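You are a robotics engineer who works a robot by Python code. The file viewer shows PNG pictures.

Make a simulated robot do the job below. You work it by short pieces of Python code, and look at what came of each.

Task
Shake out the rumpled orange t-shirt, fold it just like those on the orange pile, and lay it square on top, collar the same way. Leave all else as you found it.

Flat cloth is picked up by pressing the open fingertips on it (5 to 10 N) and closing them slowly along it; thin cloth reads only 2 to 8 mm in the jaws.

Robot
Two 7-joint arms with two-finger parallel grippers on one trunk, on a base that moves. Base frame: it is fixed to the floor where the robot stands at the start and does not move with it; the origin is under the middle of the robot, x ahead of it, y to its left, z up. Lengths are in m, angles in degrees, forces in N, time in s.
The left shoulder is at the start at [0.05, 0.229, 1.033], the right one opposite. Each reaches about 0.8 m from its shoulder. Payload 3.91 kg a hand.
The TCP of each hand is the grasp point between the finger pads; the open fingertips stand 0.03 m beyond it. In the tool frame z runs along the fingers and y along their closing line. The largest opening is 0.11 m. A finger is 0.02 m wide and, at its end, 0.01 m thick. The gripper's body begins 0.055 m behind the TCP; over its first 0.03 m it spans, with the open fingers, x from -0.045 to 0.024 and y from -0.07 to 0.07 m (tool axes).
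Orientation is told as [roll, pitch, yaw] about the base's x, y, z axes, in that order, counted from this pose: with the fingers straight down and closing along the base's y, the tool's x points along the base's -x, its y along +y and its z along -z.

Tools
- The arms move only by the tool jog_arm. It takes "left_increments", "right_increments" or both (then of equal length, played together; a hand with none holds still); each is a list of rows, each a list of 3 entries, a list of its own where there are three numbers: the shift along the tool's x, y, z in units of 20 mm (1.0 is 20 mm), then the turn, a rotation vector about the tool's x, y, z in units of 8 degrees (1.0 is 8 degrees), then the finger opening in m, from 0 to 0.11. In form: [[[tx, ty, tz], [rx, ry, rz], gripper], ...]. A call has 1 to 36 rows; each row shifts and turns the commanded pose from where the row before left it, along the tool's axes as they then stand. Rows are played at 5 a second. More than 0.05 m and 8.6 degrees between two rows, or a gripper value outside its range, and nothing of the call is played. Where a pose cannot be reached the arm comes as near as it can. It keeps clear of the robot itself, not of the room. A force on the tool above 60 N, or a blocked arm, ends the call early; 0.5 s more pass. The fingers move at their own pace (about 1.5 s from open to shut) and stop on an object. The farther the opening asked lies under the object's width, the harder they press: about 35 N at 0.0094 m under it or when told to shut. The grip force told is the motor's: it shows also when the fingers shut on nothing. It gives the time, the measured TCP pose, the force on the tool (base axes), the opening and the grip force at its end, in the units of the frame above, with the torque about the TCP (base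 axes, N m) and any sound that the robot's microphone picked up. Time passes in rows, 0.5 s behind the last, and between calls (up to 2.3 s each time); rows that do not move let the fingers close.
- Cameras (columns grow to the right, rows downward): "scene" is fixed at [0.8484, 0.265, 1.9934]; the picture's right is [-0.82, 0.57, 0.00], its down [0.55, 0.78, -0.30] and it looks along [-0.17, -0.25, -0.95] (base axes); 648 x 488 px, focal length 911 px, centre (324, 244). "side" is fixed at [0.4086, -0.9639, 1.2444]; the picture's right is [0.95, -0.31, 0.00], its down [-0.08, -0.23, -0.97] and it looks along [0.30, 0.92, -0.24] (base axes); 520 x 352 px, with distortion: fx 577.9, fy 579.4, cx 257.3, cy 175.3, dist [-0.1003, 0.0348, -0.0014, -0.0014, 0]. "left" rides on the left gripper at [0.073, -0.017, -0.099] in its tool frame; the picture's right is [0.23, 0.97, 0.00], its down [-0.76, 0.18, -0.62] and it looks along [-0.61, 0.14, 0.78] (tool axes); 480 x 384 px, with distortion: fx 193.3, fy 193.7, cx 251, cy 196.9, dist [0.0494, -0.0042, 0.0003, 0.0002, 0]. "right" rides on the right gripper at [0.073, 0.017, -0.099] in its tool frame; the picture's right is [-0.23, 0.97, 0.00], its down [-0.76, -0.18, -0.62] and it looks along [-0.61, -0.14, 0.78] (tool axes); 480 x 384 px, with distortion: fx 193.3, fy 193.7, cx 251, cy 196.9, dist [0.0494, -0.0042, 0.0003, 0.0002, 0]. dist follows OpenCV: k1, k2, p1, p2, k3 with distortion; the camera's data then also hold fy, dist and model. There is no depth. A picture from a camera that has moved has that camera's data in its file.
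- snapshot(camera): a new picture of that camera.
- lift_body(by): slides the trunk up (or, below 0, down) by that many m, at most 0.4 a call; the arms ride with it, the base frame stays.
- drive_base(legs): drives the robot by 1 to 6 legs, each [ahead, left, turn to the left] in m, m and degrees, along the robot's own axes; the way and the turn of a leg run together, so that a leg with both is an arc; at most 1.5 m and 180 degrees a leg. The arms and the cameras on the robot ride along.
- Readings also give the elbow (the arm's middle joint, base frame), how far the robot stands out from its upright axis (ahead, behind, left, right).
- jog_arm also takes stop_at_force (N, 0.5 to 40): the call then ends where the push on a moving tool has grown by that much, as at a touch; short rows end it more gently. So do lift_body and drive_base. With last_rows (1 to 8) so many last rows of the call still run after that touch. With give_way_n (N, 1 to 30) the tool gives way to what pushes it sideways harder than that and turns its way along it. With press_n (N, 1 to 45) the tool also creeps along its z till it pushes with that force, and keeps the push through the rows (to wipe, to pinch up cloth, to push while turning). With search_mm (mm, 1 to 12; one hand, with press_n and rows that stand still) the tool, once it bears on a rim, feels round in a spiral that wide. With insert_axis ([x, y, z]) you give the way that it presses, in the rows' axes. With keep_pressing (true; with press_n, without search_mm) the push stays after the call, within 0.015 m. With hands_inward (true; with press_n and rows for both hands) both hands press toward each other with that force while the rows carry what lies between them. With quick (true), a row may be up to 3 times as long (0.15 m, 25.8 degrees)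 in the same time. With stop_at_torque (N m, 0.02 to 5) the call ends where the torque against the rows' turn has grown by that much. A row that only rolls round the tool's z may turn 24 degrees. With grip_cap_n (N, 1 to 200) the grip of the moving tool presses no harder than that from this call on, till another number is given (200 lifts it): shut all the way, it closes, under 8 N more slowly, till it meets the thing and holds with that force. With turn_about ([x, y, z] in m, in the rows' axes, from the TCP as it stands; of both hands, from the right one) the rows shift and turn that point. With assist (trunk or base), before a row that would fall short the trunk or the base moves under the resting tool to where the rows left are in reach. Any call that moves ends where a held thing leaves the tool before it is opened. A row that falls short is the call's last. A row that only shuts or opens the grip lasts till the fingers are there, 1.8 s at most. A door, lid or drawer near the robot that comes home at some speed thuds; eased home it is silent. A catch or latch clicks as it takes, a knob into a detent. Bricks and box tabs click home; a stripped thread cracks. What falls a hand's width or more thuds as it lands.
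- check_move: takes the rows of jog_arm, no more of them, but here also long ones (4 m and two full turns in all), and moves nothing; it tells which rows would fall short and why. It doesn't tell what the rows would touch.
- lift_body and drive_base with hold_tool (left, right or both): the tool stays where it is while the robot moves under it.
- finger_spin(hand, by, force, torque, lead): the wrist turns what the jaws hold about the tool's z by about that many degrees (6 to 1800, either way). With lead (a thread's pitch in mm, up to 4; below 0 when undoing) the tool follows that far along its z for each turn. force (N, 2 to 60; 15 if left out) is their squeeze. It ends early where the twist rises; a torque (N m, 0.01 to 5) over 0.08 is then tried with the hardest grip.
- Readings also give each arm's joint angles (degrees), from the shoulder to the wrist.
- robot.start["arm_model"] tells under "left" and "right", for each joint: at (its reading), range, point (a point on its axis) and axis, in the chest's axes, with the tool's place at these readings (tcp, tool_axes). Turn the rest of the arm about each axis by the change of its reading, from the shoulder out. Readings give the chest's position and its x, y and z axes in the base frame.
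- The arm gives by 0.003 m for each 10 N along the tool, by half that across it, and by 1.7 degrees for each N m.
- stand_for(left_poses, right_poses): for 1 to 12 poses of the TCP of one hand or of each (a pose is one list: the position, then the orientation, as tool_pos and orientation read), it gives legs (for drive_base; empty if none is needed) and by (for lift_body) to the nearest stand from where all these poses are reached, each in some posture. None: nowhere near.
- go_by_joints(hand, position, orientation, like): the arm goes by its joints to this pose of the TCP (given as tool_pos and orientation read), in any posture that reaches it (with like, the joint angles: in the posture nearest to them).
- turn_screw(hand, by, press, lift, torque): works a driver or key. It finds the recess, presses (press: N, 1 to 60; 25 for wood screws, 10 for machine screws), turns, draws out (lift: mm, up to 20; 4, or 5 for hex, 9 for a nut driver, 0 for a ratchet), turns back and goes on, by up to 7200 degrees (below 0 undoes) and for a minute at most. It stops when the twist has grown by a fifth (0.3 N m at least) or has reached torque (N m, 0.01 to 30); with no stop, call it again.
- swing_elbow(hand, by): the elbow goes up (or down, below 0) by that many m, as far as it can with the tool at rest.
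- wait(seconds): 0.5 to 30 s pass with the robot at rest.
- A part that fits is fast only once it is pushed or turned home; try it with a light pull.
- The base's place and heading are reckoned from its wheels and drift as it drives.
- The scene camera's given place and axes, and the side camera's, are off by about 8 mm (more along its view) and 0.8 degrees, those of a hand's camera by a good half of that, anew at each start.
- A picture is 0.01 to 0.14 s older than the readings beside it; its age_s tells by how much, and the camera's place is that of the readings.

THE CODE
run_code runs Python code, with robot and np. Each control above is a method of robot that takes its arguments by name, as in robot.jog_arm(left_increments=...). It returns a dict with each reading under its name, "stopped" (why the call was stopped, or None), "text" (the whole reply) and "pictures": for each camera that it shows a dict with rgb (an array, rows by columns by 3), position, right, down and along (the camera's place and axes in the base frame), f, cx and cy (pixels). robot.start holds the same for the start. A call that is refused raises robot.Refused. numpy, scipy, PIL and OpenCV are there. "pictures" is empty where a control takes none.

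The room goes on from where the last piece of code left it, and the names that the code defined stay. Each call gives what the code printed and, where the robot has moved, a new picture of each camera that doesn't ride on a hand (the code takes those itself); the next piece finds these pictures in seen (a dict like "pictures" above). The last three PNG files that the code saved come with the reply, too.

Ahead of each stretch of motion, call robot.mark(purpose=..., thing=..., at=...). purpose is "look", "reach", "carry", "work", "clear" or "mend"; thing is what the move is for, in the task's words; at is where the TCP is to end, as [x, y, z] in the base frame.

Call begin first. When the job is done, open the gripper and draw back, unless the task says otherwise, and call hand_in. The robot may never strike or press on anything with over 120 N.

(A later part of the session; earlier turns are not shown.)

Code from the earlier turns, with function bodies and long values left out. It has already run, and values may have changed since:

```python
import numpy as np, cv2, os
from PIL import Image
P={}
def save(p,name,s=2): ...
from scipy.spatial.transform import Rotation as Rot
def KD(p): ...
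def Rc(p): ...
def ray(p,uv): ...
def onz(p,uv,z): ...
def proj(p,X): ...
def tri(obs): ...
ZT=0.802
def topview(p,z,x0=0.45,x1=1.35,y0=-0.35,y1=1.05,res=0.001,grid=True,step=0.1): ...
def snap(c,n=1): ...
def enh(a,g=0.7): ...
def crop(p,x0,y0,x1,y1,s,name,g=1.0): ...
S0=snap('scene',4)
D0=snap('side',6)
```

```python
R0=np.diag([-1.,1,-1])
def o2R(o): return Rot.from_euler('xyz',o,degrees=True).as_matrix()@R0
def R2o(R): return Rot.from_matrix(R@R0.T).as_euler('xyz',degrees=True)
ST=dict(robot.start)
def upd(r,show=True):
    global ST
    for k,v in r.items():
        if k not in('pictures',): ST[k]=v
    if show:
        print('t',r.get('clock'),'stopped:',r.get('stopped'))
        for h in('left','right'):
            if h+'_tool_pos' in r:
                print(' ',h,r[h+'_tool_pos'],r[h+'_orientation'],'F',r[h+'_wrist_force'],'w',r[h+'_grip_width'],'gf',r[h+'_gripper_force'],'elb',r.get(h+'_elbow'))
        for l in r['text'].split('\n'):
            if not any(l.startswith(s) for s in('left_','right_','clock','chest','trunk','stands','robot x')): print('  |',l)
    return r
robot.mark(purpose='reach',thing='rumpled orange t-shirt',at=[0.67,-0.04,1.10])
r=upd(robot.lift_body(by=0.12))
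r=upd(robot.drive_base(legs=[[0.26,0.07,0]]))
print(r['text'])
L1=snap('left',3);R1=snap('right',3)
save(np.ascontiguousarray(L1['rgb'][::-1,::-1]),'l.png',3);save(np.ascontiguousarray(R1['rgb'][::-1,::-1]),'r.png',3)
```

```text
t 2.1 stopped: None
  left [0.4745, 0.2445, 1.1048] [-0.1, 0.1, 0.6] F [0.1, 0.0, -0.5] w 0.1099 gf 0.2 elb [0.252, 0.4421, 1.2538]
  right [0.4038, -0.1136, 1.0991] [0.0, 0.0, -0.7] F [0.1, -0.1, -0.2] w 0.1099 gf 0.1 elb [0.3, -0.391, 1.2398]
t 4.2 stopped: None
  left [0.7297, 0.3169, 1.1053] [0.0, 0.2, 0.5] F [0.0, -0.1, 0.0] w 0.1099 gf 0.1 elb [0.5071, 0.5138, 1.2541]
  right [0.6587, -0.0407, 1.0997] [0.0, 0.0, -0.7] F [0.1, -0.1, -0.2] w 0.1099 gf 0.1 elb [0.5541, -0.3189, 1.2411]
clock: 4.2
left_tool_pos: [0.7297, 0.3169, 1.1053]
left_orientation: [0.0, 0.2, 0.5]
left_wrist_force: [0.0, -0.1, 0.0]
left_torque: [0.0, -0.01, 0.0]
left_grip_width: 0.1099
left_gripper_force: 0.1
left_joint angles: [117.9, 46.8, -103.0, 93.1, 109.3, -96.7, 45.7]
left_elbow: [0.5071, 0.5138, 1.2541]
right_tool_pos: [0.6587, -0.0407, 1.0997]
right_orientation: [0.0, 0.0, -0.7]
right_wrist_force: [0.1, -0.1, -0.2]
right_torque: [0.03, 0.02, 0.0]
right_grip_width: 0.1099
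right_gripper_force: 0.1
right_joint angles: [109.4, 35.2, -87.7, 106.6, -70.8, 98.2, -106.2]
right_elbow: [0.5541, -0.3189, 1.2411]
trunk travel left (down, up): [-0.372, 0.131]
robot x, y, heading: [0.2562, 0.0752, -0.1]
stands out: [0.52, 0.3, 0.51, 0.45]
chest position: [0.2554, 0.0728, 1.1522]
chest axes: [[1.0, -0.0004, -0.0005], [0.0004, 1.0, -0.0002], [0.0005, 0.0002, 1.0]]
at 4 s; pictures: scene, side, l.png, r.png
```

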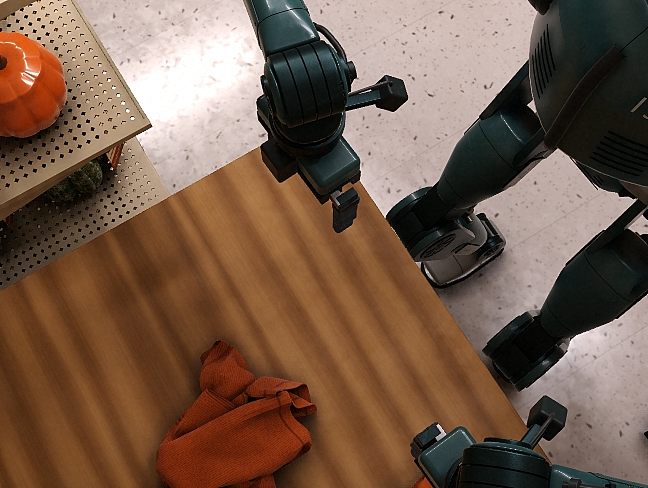

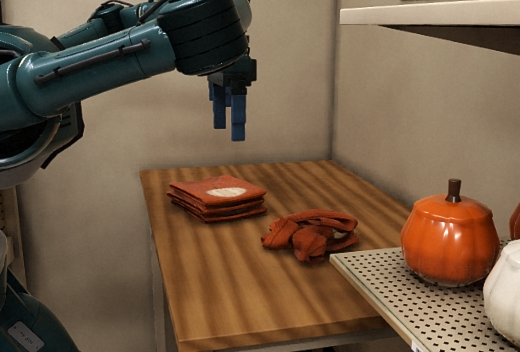

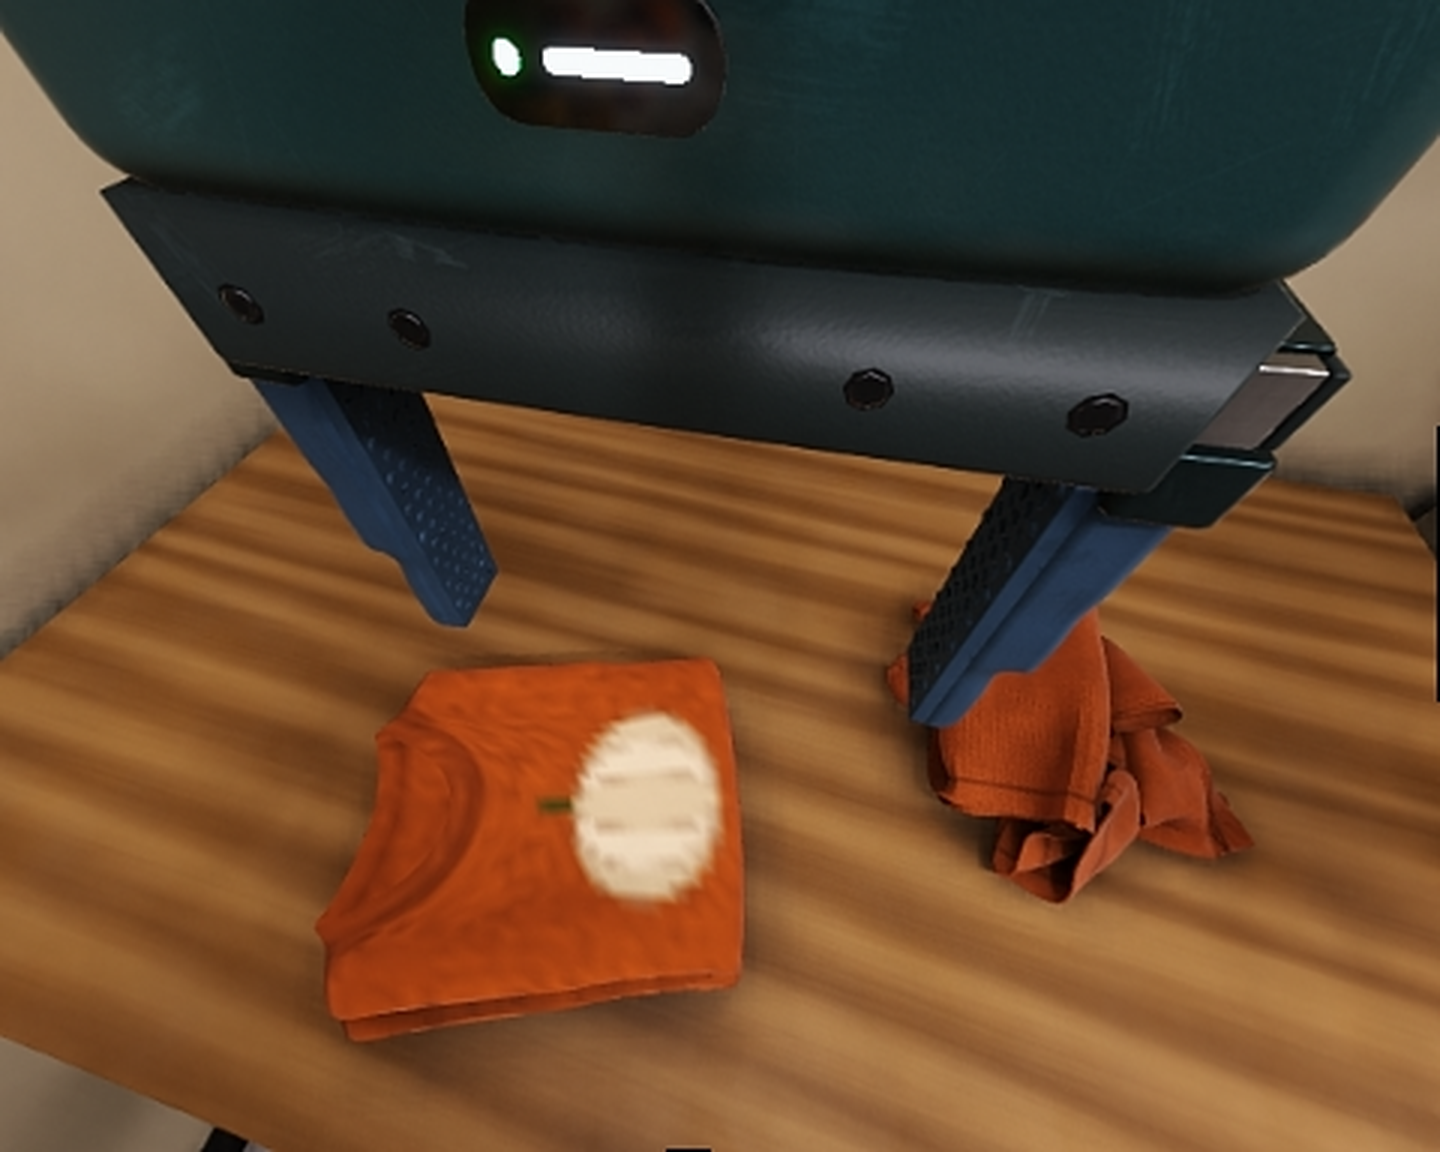

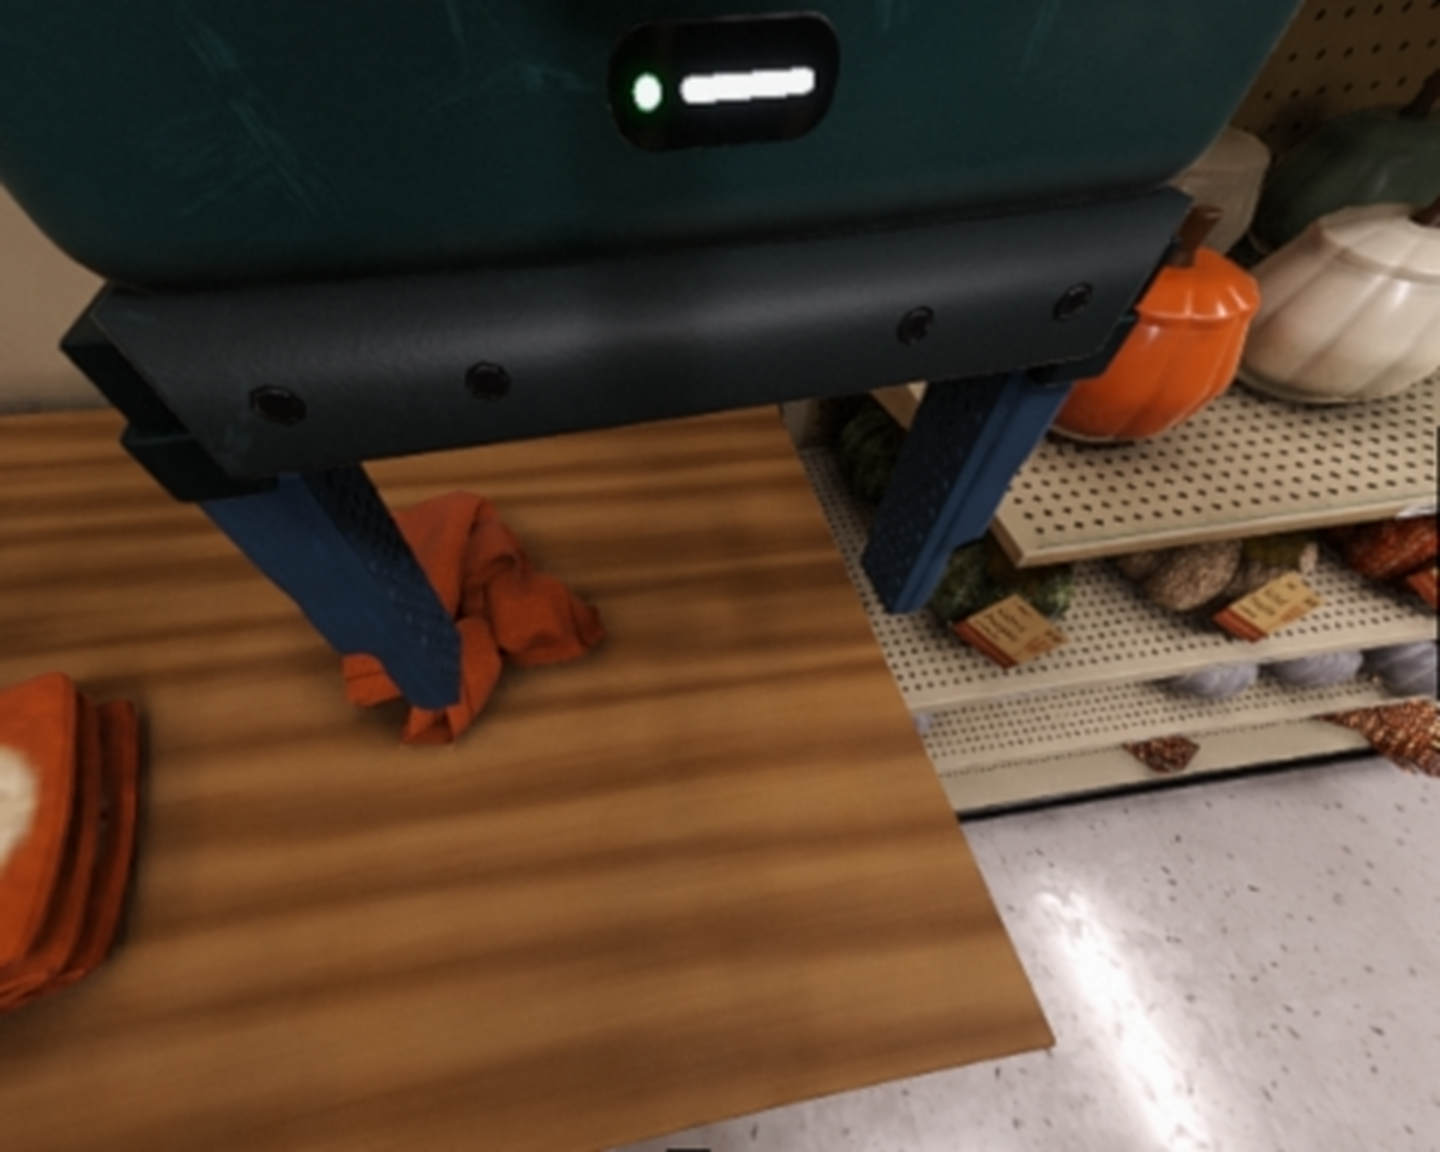

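```python
def flipuv(u,v,s=3): return (479-(u+.5)/s+.5,383-(v+.5)/s+.5)
print('table corner by right',onz(R1,flipuv(1054,1044),ZT), 'far right corner',onz(R1,flipuv(780,403),ZT))
for n,a,b in [('fold near',(740,985),(530,435)),('fold far',(716,662),(1280,285)),('sh near',(333,1016),(108,195)),('sh far',(430,673),(815,82))]:
    print(n,tri([(L1,flipuv(*a)),(D0,(160+b[0]/12-.5,168+b[1]/12-.5))]))
print(tri([(L1,flipuv(716,662)),(R1,flipuv(68,675))]))
im=topview(L1,0.864,0.58,0.95,0.2,0.62,0.0004,step=0.05); Image.fromarray(im).save('a.png')
def cropf(p,x0,y0,x1,y1,s,name,g=0.75):
    a=np.ascontiguousarray(p['rgb'][::-1,::-1]); crop({'rgb':a},x0,y0,x1,y1,s,name,g)
cropf(L1,285,190,425,310,9,'b.png')
cropf(R1,105,155,210,255,10,'c.png')
```

```text
table corner by right [ 0.5391 -0.2059  0.802 ] far right corner [ 1.08   -0.2527  0.802 ]
fold near (array([0.6807, 0.277 , 0.8594]), [0.001, 0.001])
fold far (array([0.8453, 0.3219, 0.8615]), [0.0028, 0.0028])
sh near (array([0.6291, 0.453 , 0.8664]), [0.0014, 0.0014])
sh far (array([0.7937, 0.498 , 0.8663]), [0.0039, 0.0039])
(array([0.8584, 0.3228, 0.8409]), [0.0046, 0.0046])
at 4 s; pictures: a.png, b.png, c.png
```

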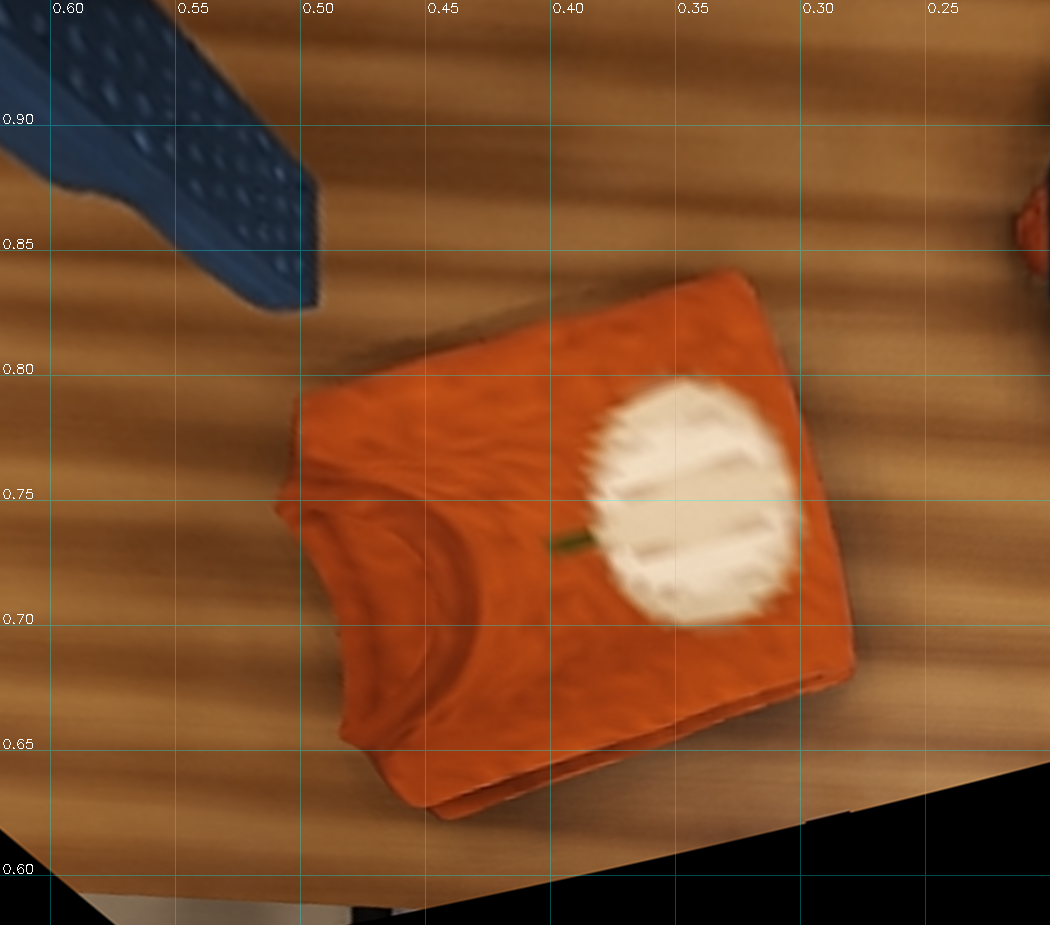

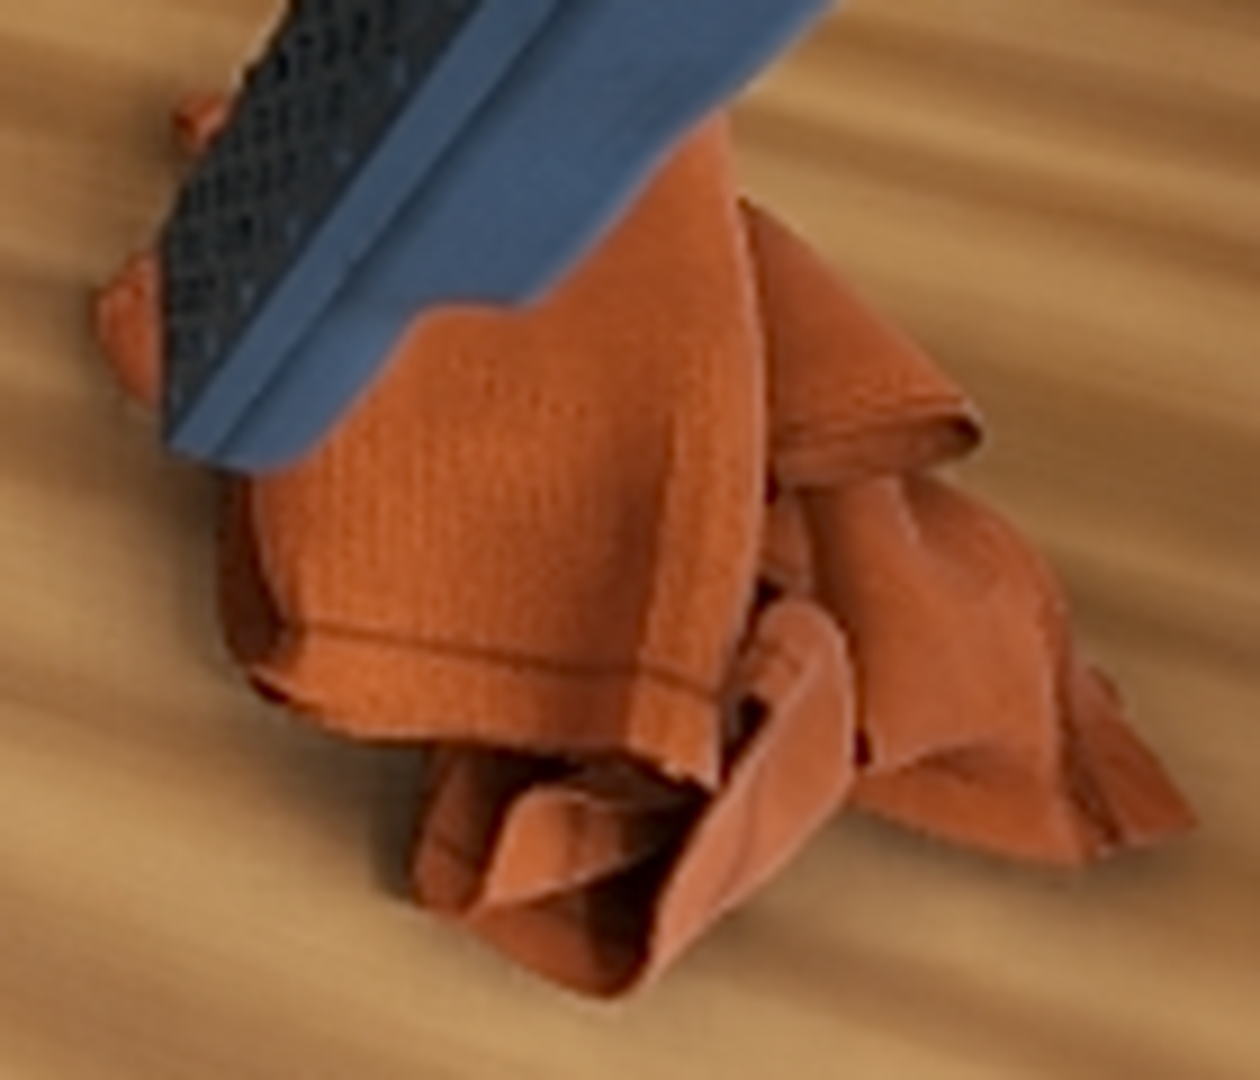

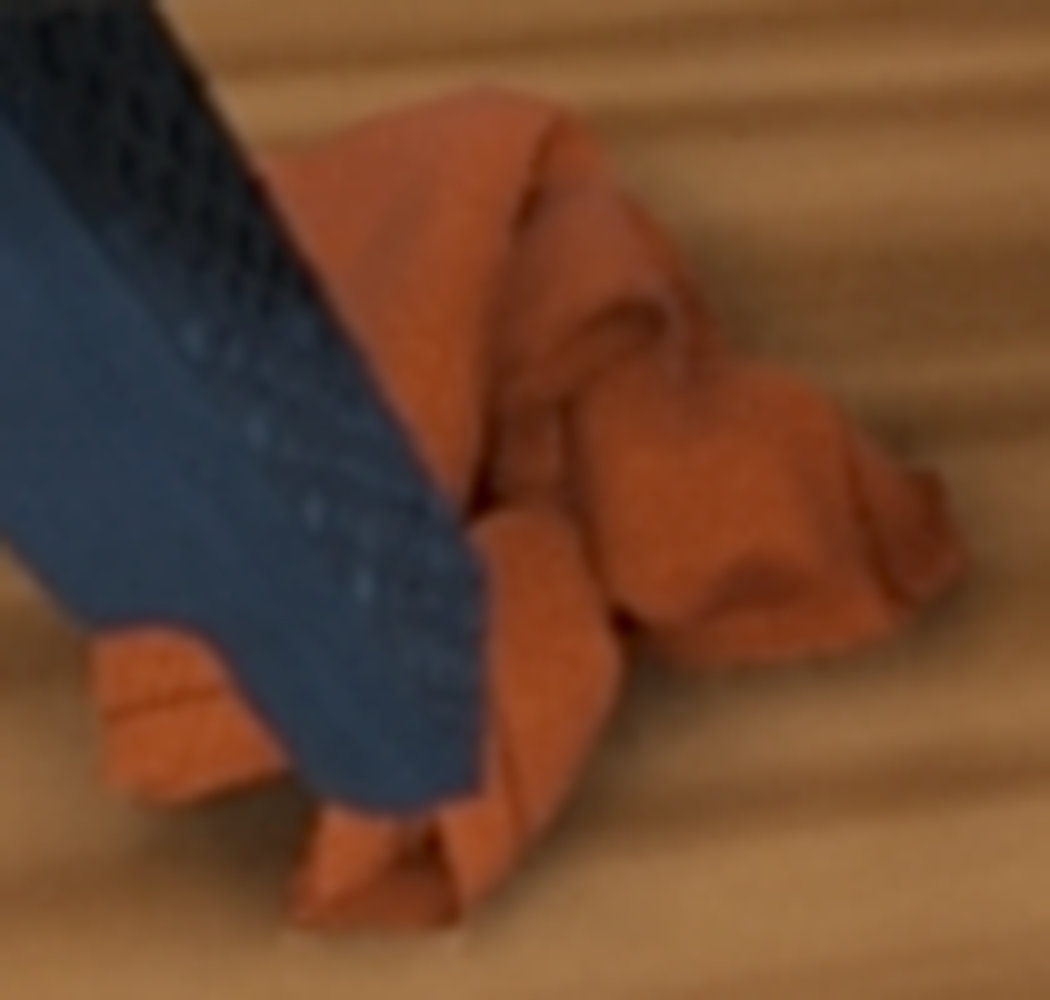

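```python
from scipy.spatial.transform import Slerp
from scipy.ndimage import gaussian_filter1d
GR={'left':0.11,'right':0.11}
def cur(h): return np.array(ST[h+'_tool_pos'],float),o2R(ST[h+'_orientation'])
def toR(o): 
    o=np.array(o,float); return o if o.shape==(3,3) else o2R(o)
def rows_from(h,poses,start=None):
    p,R=start or cur(h); rows=[]
    for q,Q,g in poses:
        rows.append([(R.T@(np.array(q)-p)/0.02).tolist(),(Rot.from_matrix(R.T@Q).as_rotvec(degrees=True)/8).tolist(),float(np.clip(g,0,0.11))])
        p,R=np.array(q,float),Q
    return rows
def plan(W,v=0.035,w=7.0,smooth=0.12,ease=True,n=None):
    """W: {hand:[(pos,ori|None,grip|None),...]} equal counts; returns {hand:[poses]}"""
    K={}
    for h,ws in W.items():
        p,R=cur(h); g=GR[h]; ks=[(p,R,g)]
        for x in ws:
            p=np.array(x[0],float) if x[0] is not None else p
            R=toR(x[1]) if len(x)>1 and x[1] is not None else R
            g=x[2] if len(x)>2 and x[2] is not None else g
            ks.append((p,R,g))
        K[h]=ks
    m=len(next(iter(K.values())))
    d=[max(max(np.linalg.norm(k[i+1][0]-k[i][0])/v,np.degrees(Rot.from_matrix(k[i][1].T@k[i+1][1]).magnitude())/w,1e-3) for k in K.values()) for i in range(m-1)]
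    T=np.r_[0,np.cumsum(d)]
    N=n or max(1,int(np.ceil(T[-1]+(1.5 if ease and T[-1]>1 else 0))))
    sp=np.ones(N)
    if ease and N>=4: sp[0]=sp[-1]=0.4; sp[1]=sp[-2]=0.85
    ts=np.cumsum(sp)/sp.sum()*T[-1]
    out={}
    for h,k in K.items():
        td=np.linspace(0,T[-1],400); Pd=np.stack([np.interp(td,T,[x[0][j] for x in k]) for j in range(3)],1)
        if m>2 and smooth>0:
            sg=min(smooth*8,0.3*min(d))/T[-1]*400
            ext=np.r_[2*Pd[0]-Pd[:0:-1],Pd,2*Pd[-1]-Pd[-2::-1]]
            Pd=gaussian_filter1d(ext,max(sg,.1),axis=0)[399:799]
        sl=Slerp(T,Rot.from_matrix([x[1] for x in k]))
        out[h]=[(np.array([np.interp(t,td,Pd[:,j]) for j in range(3)]),sl(min(t,T[-1])).as_matrix(),float(np.interp(t,T,[x[2] for x in k]))) for t in ts]
    return out
def play(PS,check=False,show=True,**kw):
    rows={h:rows_from(h,ps) for h,ps in PS.items()}
    N=len(next(iter(rows.values())))
    if check:
        r=robot.check_move(**{h+'_increments':x[:36] for h,x in rows.items()}); print(N,'rows;',r['text']); return r
    for i in range(0,N,36):
        r=robot.jog_arm(**{h+'_increments':x[i:i+36] for h,x in rows.items()},**kw)
        upd(r,show and (i+36>=N or r['stopped']))
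        for h in rows: GR[h]=rows[h][min(i+35,N-1)][2]
        if r['stopped']: break
    return r
def go(W,check=False,v=0.035,w=7.0,smooth=0.12,n=None,show=True,**kw):
    return play(plan(W,v,w,smooth,n=n),check,show,**kw)
def flip(p): return np.ascontiguousarray(p['rgb'][::-1,::-1])
robot.mark(purpose='reach',thing='sleeve of the rumpled t-shirt',at=[0.81,0.28,0.98])
W={'left':[([0.81,0.28,0.98],[0,0,-40],0.11)]}
go(W,check=True)
r=go(W)
L2=snap('left',3); save(enh(flip(L2),0.8),'l.png',3)
```

```text
8 rows; every row is in reach
t 6.4 stopped: None
  left [0.8104, 0.2788, 0.9794] [0.0, 0.0, -40.0] F [0.0, -0.3, 0.3] w 0.1099 gf 0.0 elb [0.5697, 0.458, 1.197]
  right [0.6588, -0.0408, 1.1] [0.0, 0.0, -0.7] F [0.0, -0.1, -0.1] w 0.1099 gf 0.0 elb [0.5551, -0.3189, 1.241]
  | left joints allow a turn about the tool's z of: [170.0, -170.0]
at 6 s; pictures: scene, side, l.png
```

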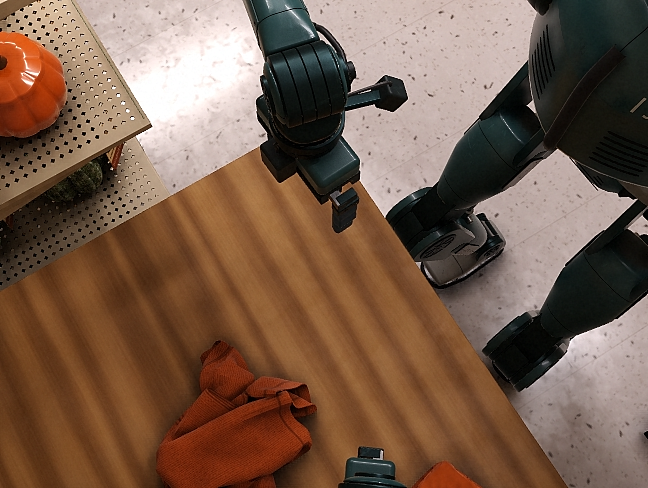

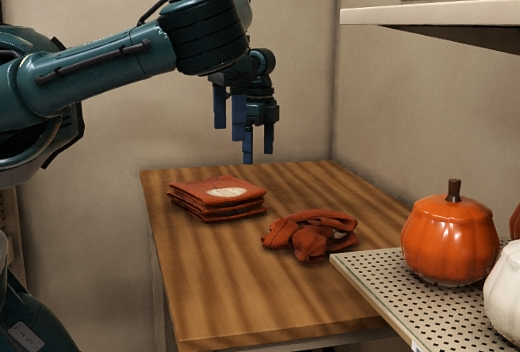

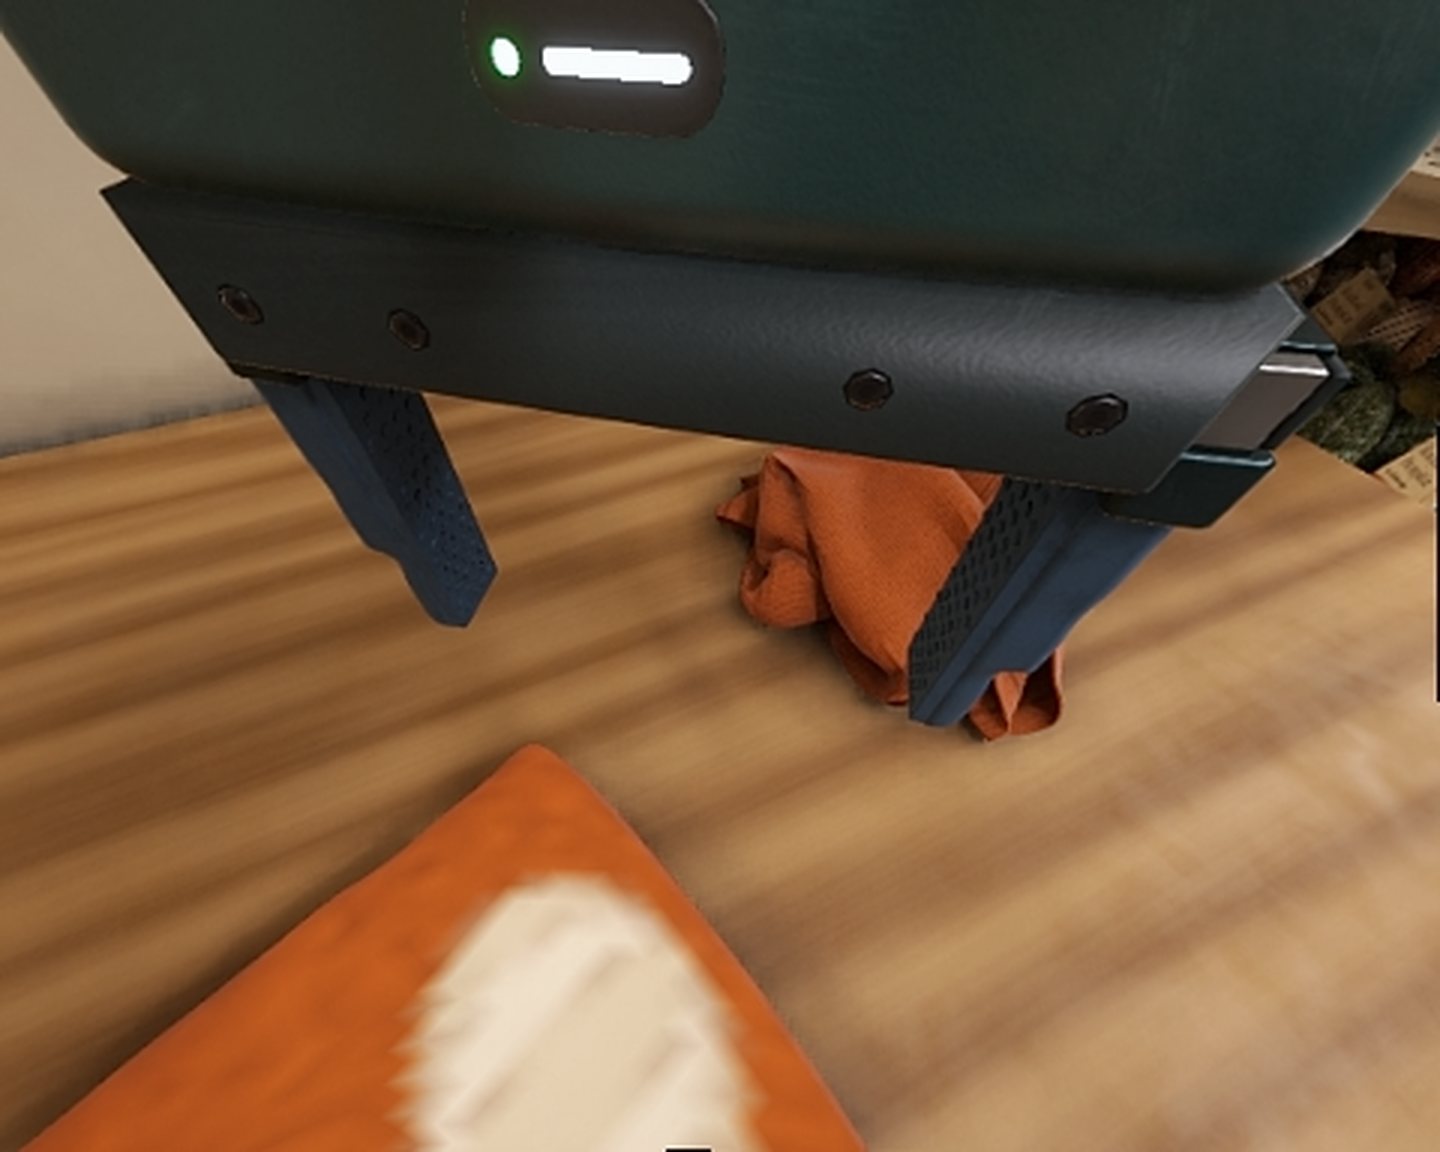

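```python
cropf(L2,228,140,362,255,9,'a.png',0.7)
print('tip',tri([(L2,flipuv(718,514)),(L1,flipuv(913,608))]), onz(L2,flipuv(718,514),0.81))
print('lump',onz(L2,flipuv(775,600),0.82))
print('sleeve R', tri([(S0,(145+530/7,328+88/7)),(L1,flipuv(1253,843))]))
Image.fromarray(enh(topview(S0,0.82,0.72,1.02,-0.07,0.27,0.0003,step=0.05),0.75)).save('b.png')
```

```text
tip (array([0.953 , 0.1826, 0.8143]), [0.0006, 0.0006]) [0.9571 0.1804 0.81  ]
lump [0.88   0.1884 0.82  ]
sleeve R (array([ 0.8233, -0.0067,  0.8203]), [0.0023, 0.0023])
at 6 s; pictures: a.png, b.png
```

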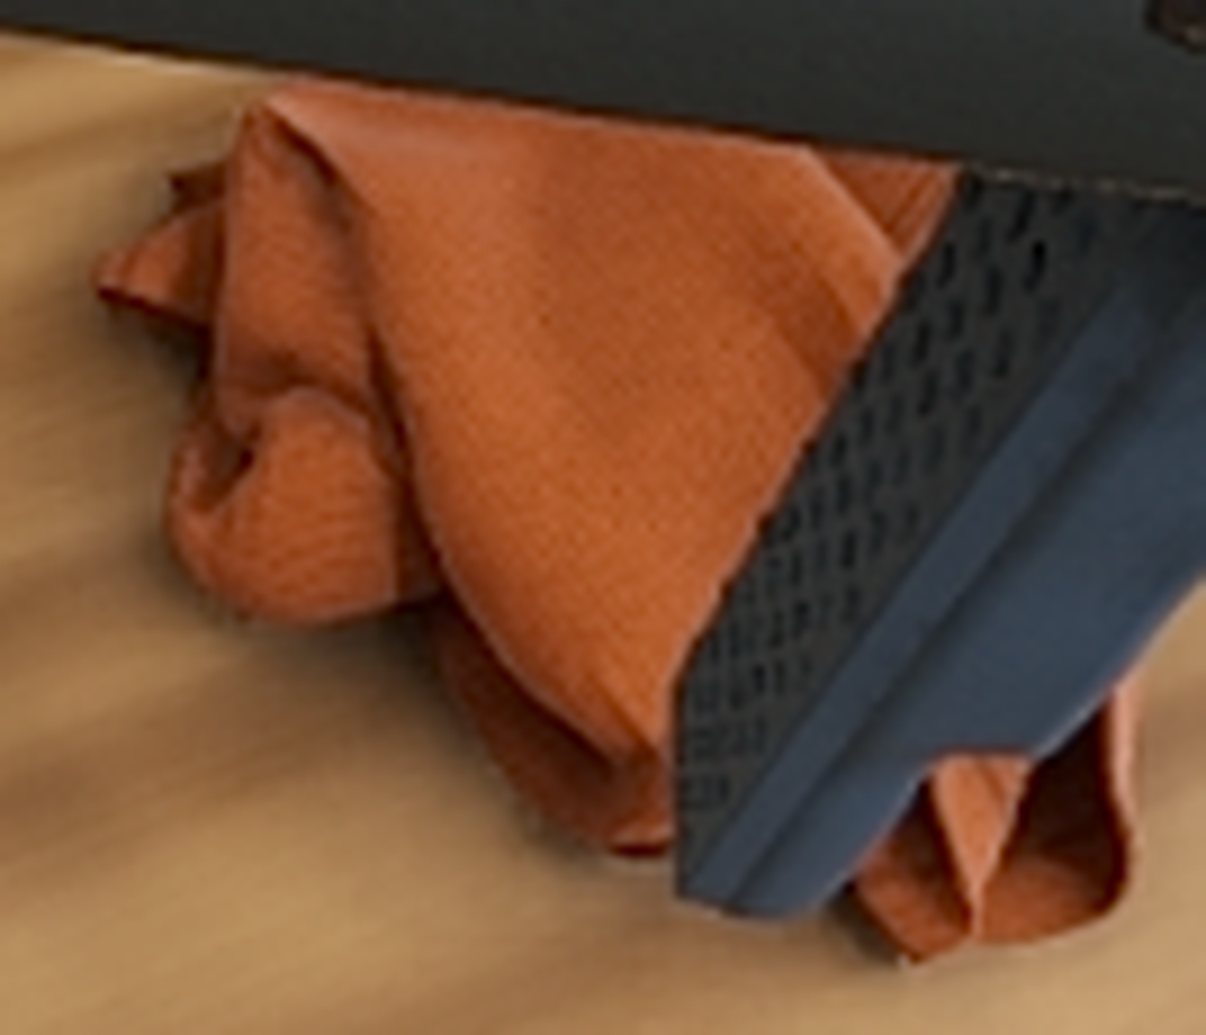

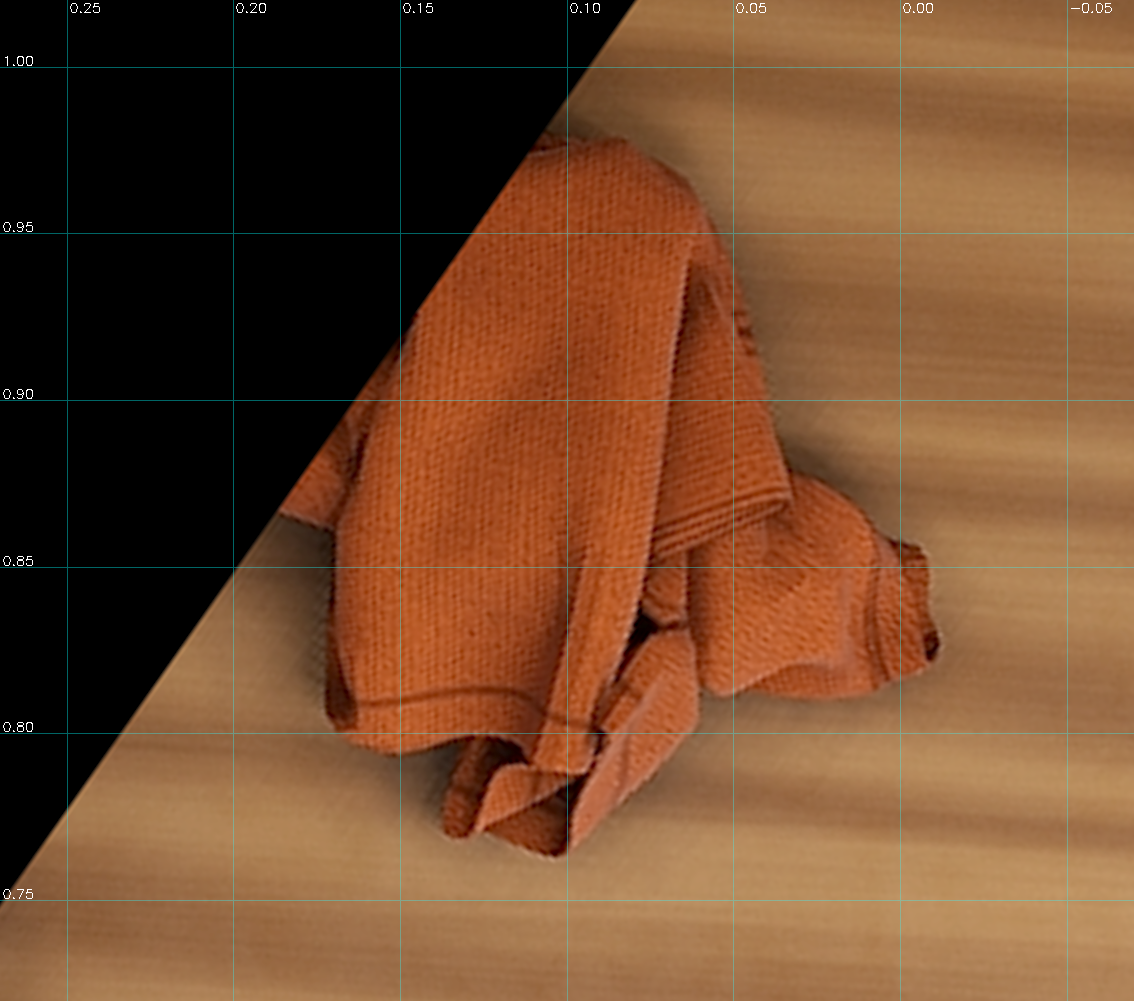

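```python
robot.mark(purpose='reach',thing='sleeve of the rumpled t-shirt',at=[0.842,0.008,0.836])
W={'right':[([0.83,0.003,0.95],[0,0,-80],0.09),([0.842,0.008,0.865],[0,0,-90],0.09)]}
go(W,check=True,w=8)
r=go(W,w=8)
print(ST['right_joint angles'])
R2=snap('right',3); save(enh(flip(R2),0.8),'r.png',2)
L3=snap('left',2); save(enh(flip(L3),0.8),'l.png',2)
```

```text
14 rows; every row is in reach
t 9.7 stopped: None
  left [0.8103, 0.279, 0.9798] [0.0, 0.0, -39.9] F [-0.2, -0.4, 0.0] w 0.1099 gf 0.1 elb [0.5697, 0.458, 1.197]
  right [0.8415, 0.0076, 0.8641] [-0.2, -0.1, -89.8] F [-0.1, 0.0, -0.1] w 0.0918 gf 0.1 elb [0.6142, -0.175, 1.123]
  | right joints allow a turn about the tool's z of: [220.0, -120.0]
[85.6, 7.0, -103.7, 49.8, -84.0, 76.6, -47.6]
at 10 s; pictures: scene, side, r.png, l.png
```

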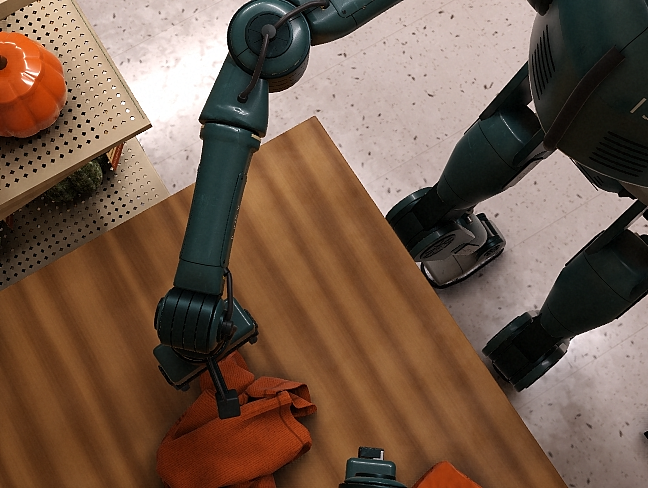

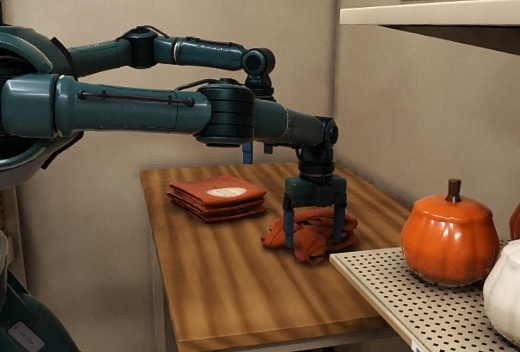

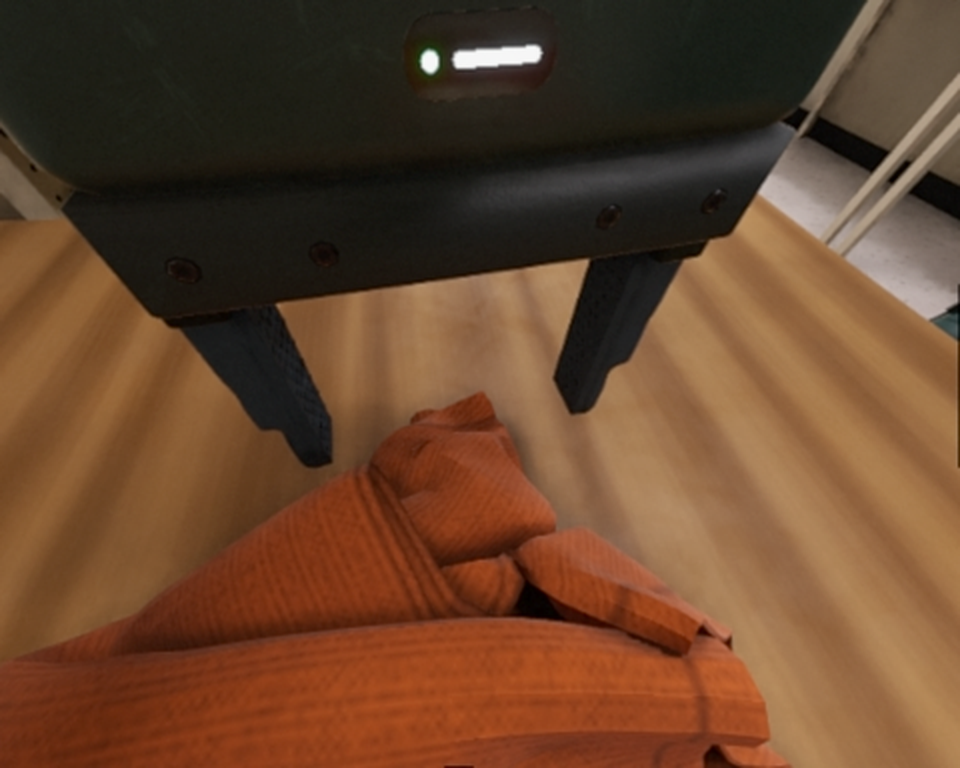

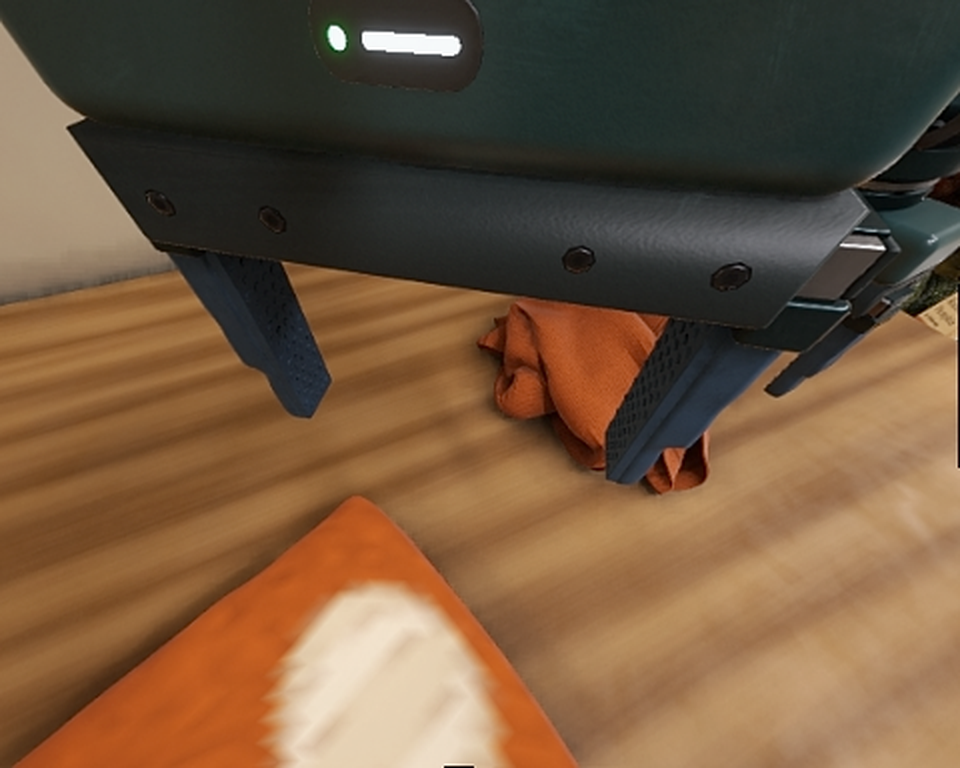

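```python
rows=[[[0,0,0.25],[0,0,0],0.09]]*9+[[[0,0,-0.1],[0,0,0],0.09]]
r=upd(robot.jog_arm(right_increments=rows,stop_at_force=3,last_rows=1))
```

```text
t 12.7 stopped: None
  left [0.8104, 0.279, 0.9798] [0.0, 0.0, -39.9] F [-0.1, -0.2, -0.1] w 0.1099 gf 0.2 elb [0.5697, 0.458, 1.197]
  right [0.841, 0.0081, 0.831] [-0.2, -0.1, -89.7] F [0.1, -0.1, -0.1] w 0.0918 gf 0.1 elb [0.6121, -0.1671, 1.1041]
  | right joints allow a turn about the tool's z of: [220.0, -120.0]
  | a touch in row 9; it went on from row 10
at 13 s; pictures: scene, side
```

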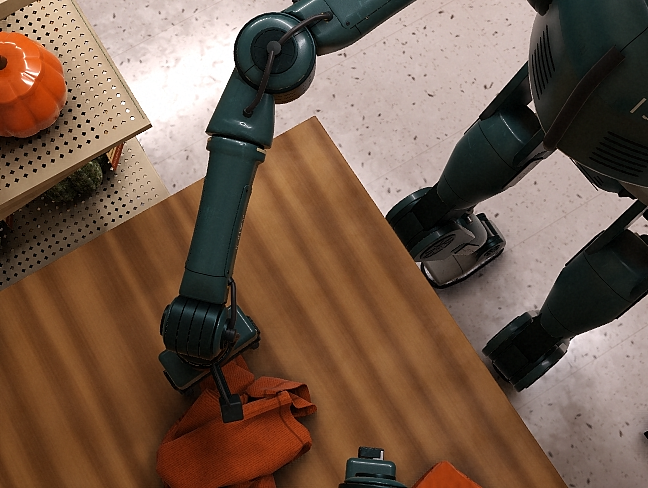

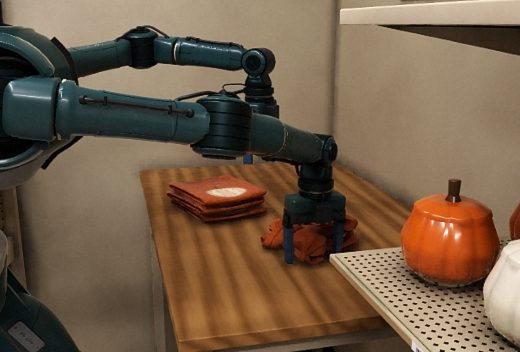

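```python
Z0=[0,0,0]
r=upd(robot.jog_arm(right_increments=[[Z0,Z0,0.0]])); GR['right']=0.0
W={'right':[([0.835,0.015,0.95],[0,10,-95]),([0.78,0.03,1.36],[0,65,-130])]}
go(W,check=True)
R2=snap('right',2); save(enh(flip(R2),0.8),'r.png',2)
```

```text
t 17.8 stopped: None
  left [0.8103, 0.279, 0.9798] [0.0, 0.0, -39.9] F [-0.1, -0.2, 0.0] w 0.1099 gf 0.0 elb [0.5697, 0.458, 1.197]
  right [0.841, 0.0078, 0.8315] [-0.2, -0.1, -90.0] F [0.2, 0.0, 0.7] w 0.0067 gf 7.2 elb [0.6121, -0.1671, 1.1041]
  | right joints allow a turn about the tool's z of: [220.0, -120.0]
17 rows; every row is in reach
at 18 s; pictures: scene, side, r.png
```

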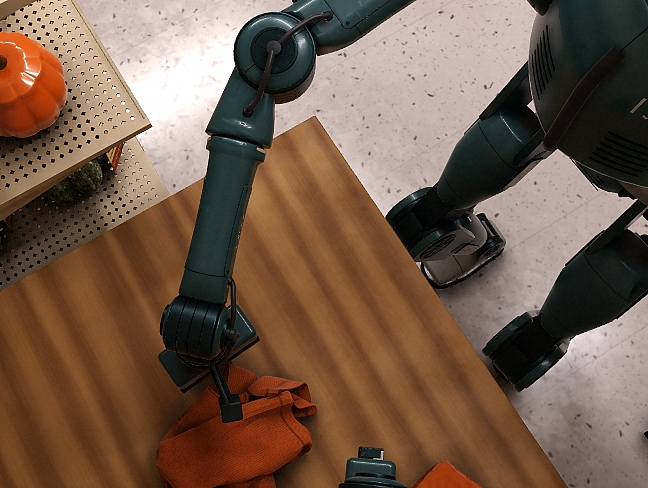

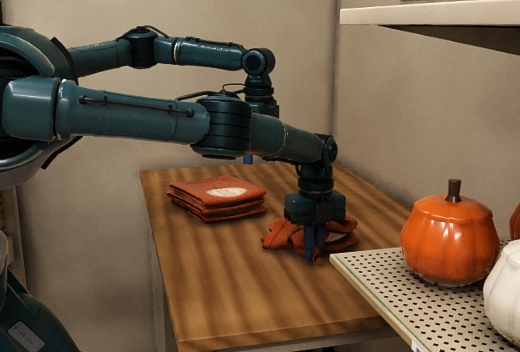

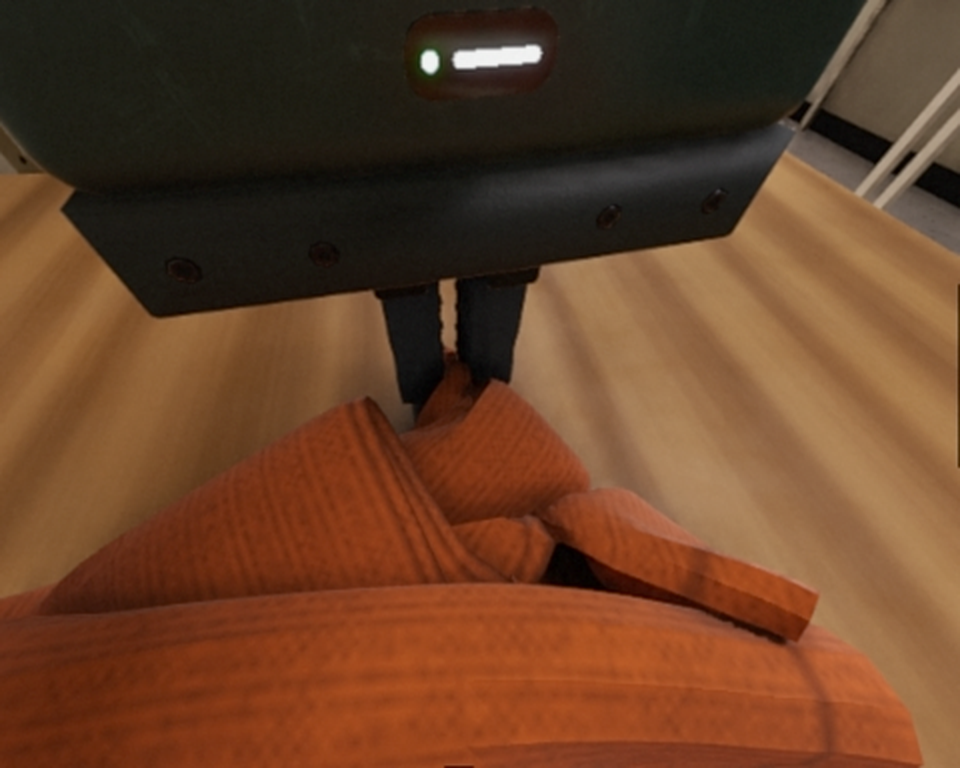

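```python
robot.mark(purpose='work',thing='rumpled orange t-shirt: lift to shake out',at=[0.78,0.03,1.36])
r=go(W)
print(ST['right_joint angles'])
D=snap('side',3); crop(D,180,0,400,300,4,'a.png',0.75)
L3=snap('left',2); save(enh(flip(L3),0.8),'l.png',2)
R2=snap('right',2); save(enh(flip(R2),0.8),'r.png',2)
```

```text
t 21.6 stopped: None
  left [0.8104, 0.279, 0.9798] [0.0, 0.0, -39.9] F [-0.1, -0.3, 0.0] w 0.1099 gf 0.0 elb [0.5697, 0.458, 1.197]
  right [0.7781, 0.0292, 1.3595] [-0.2, 65.1, -130.2] F [0.0, 1.4, -0.5] w 0.0063 gf 6.1 elb [0.534, -0.3211, 1.281]
  | right joints allow a turn about the tool's z of: [160.0, -180.0]
[118.5, 35.6, -75.4, 88.1, -78.2, 56.4, 13.2]
at 24 s; pictures: scene, side, a.png, l.png, r.png
```

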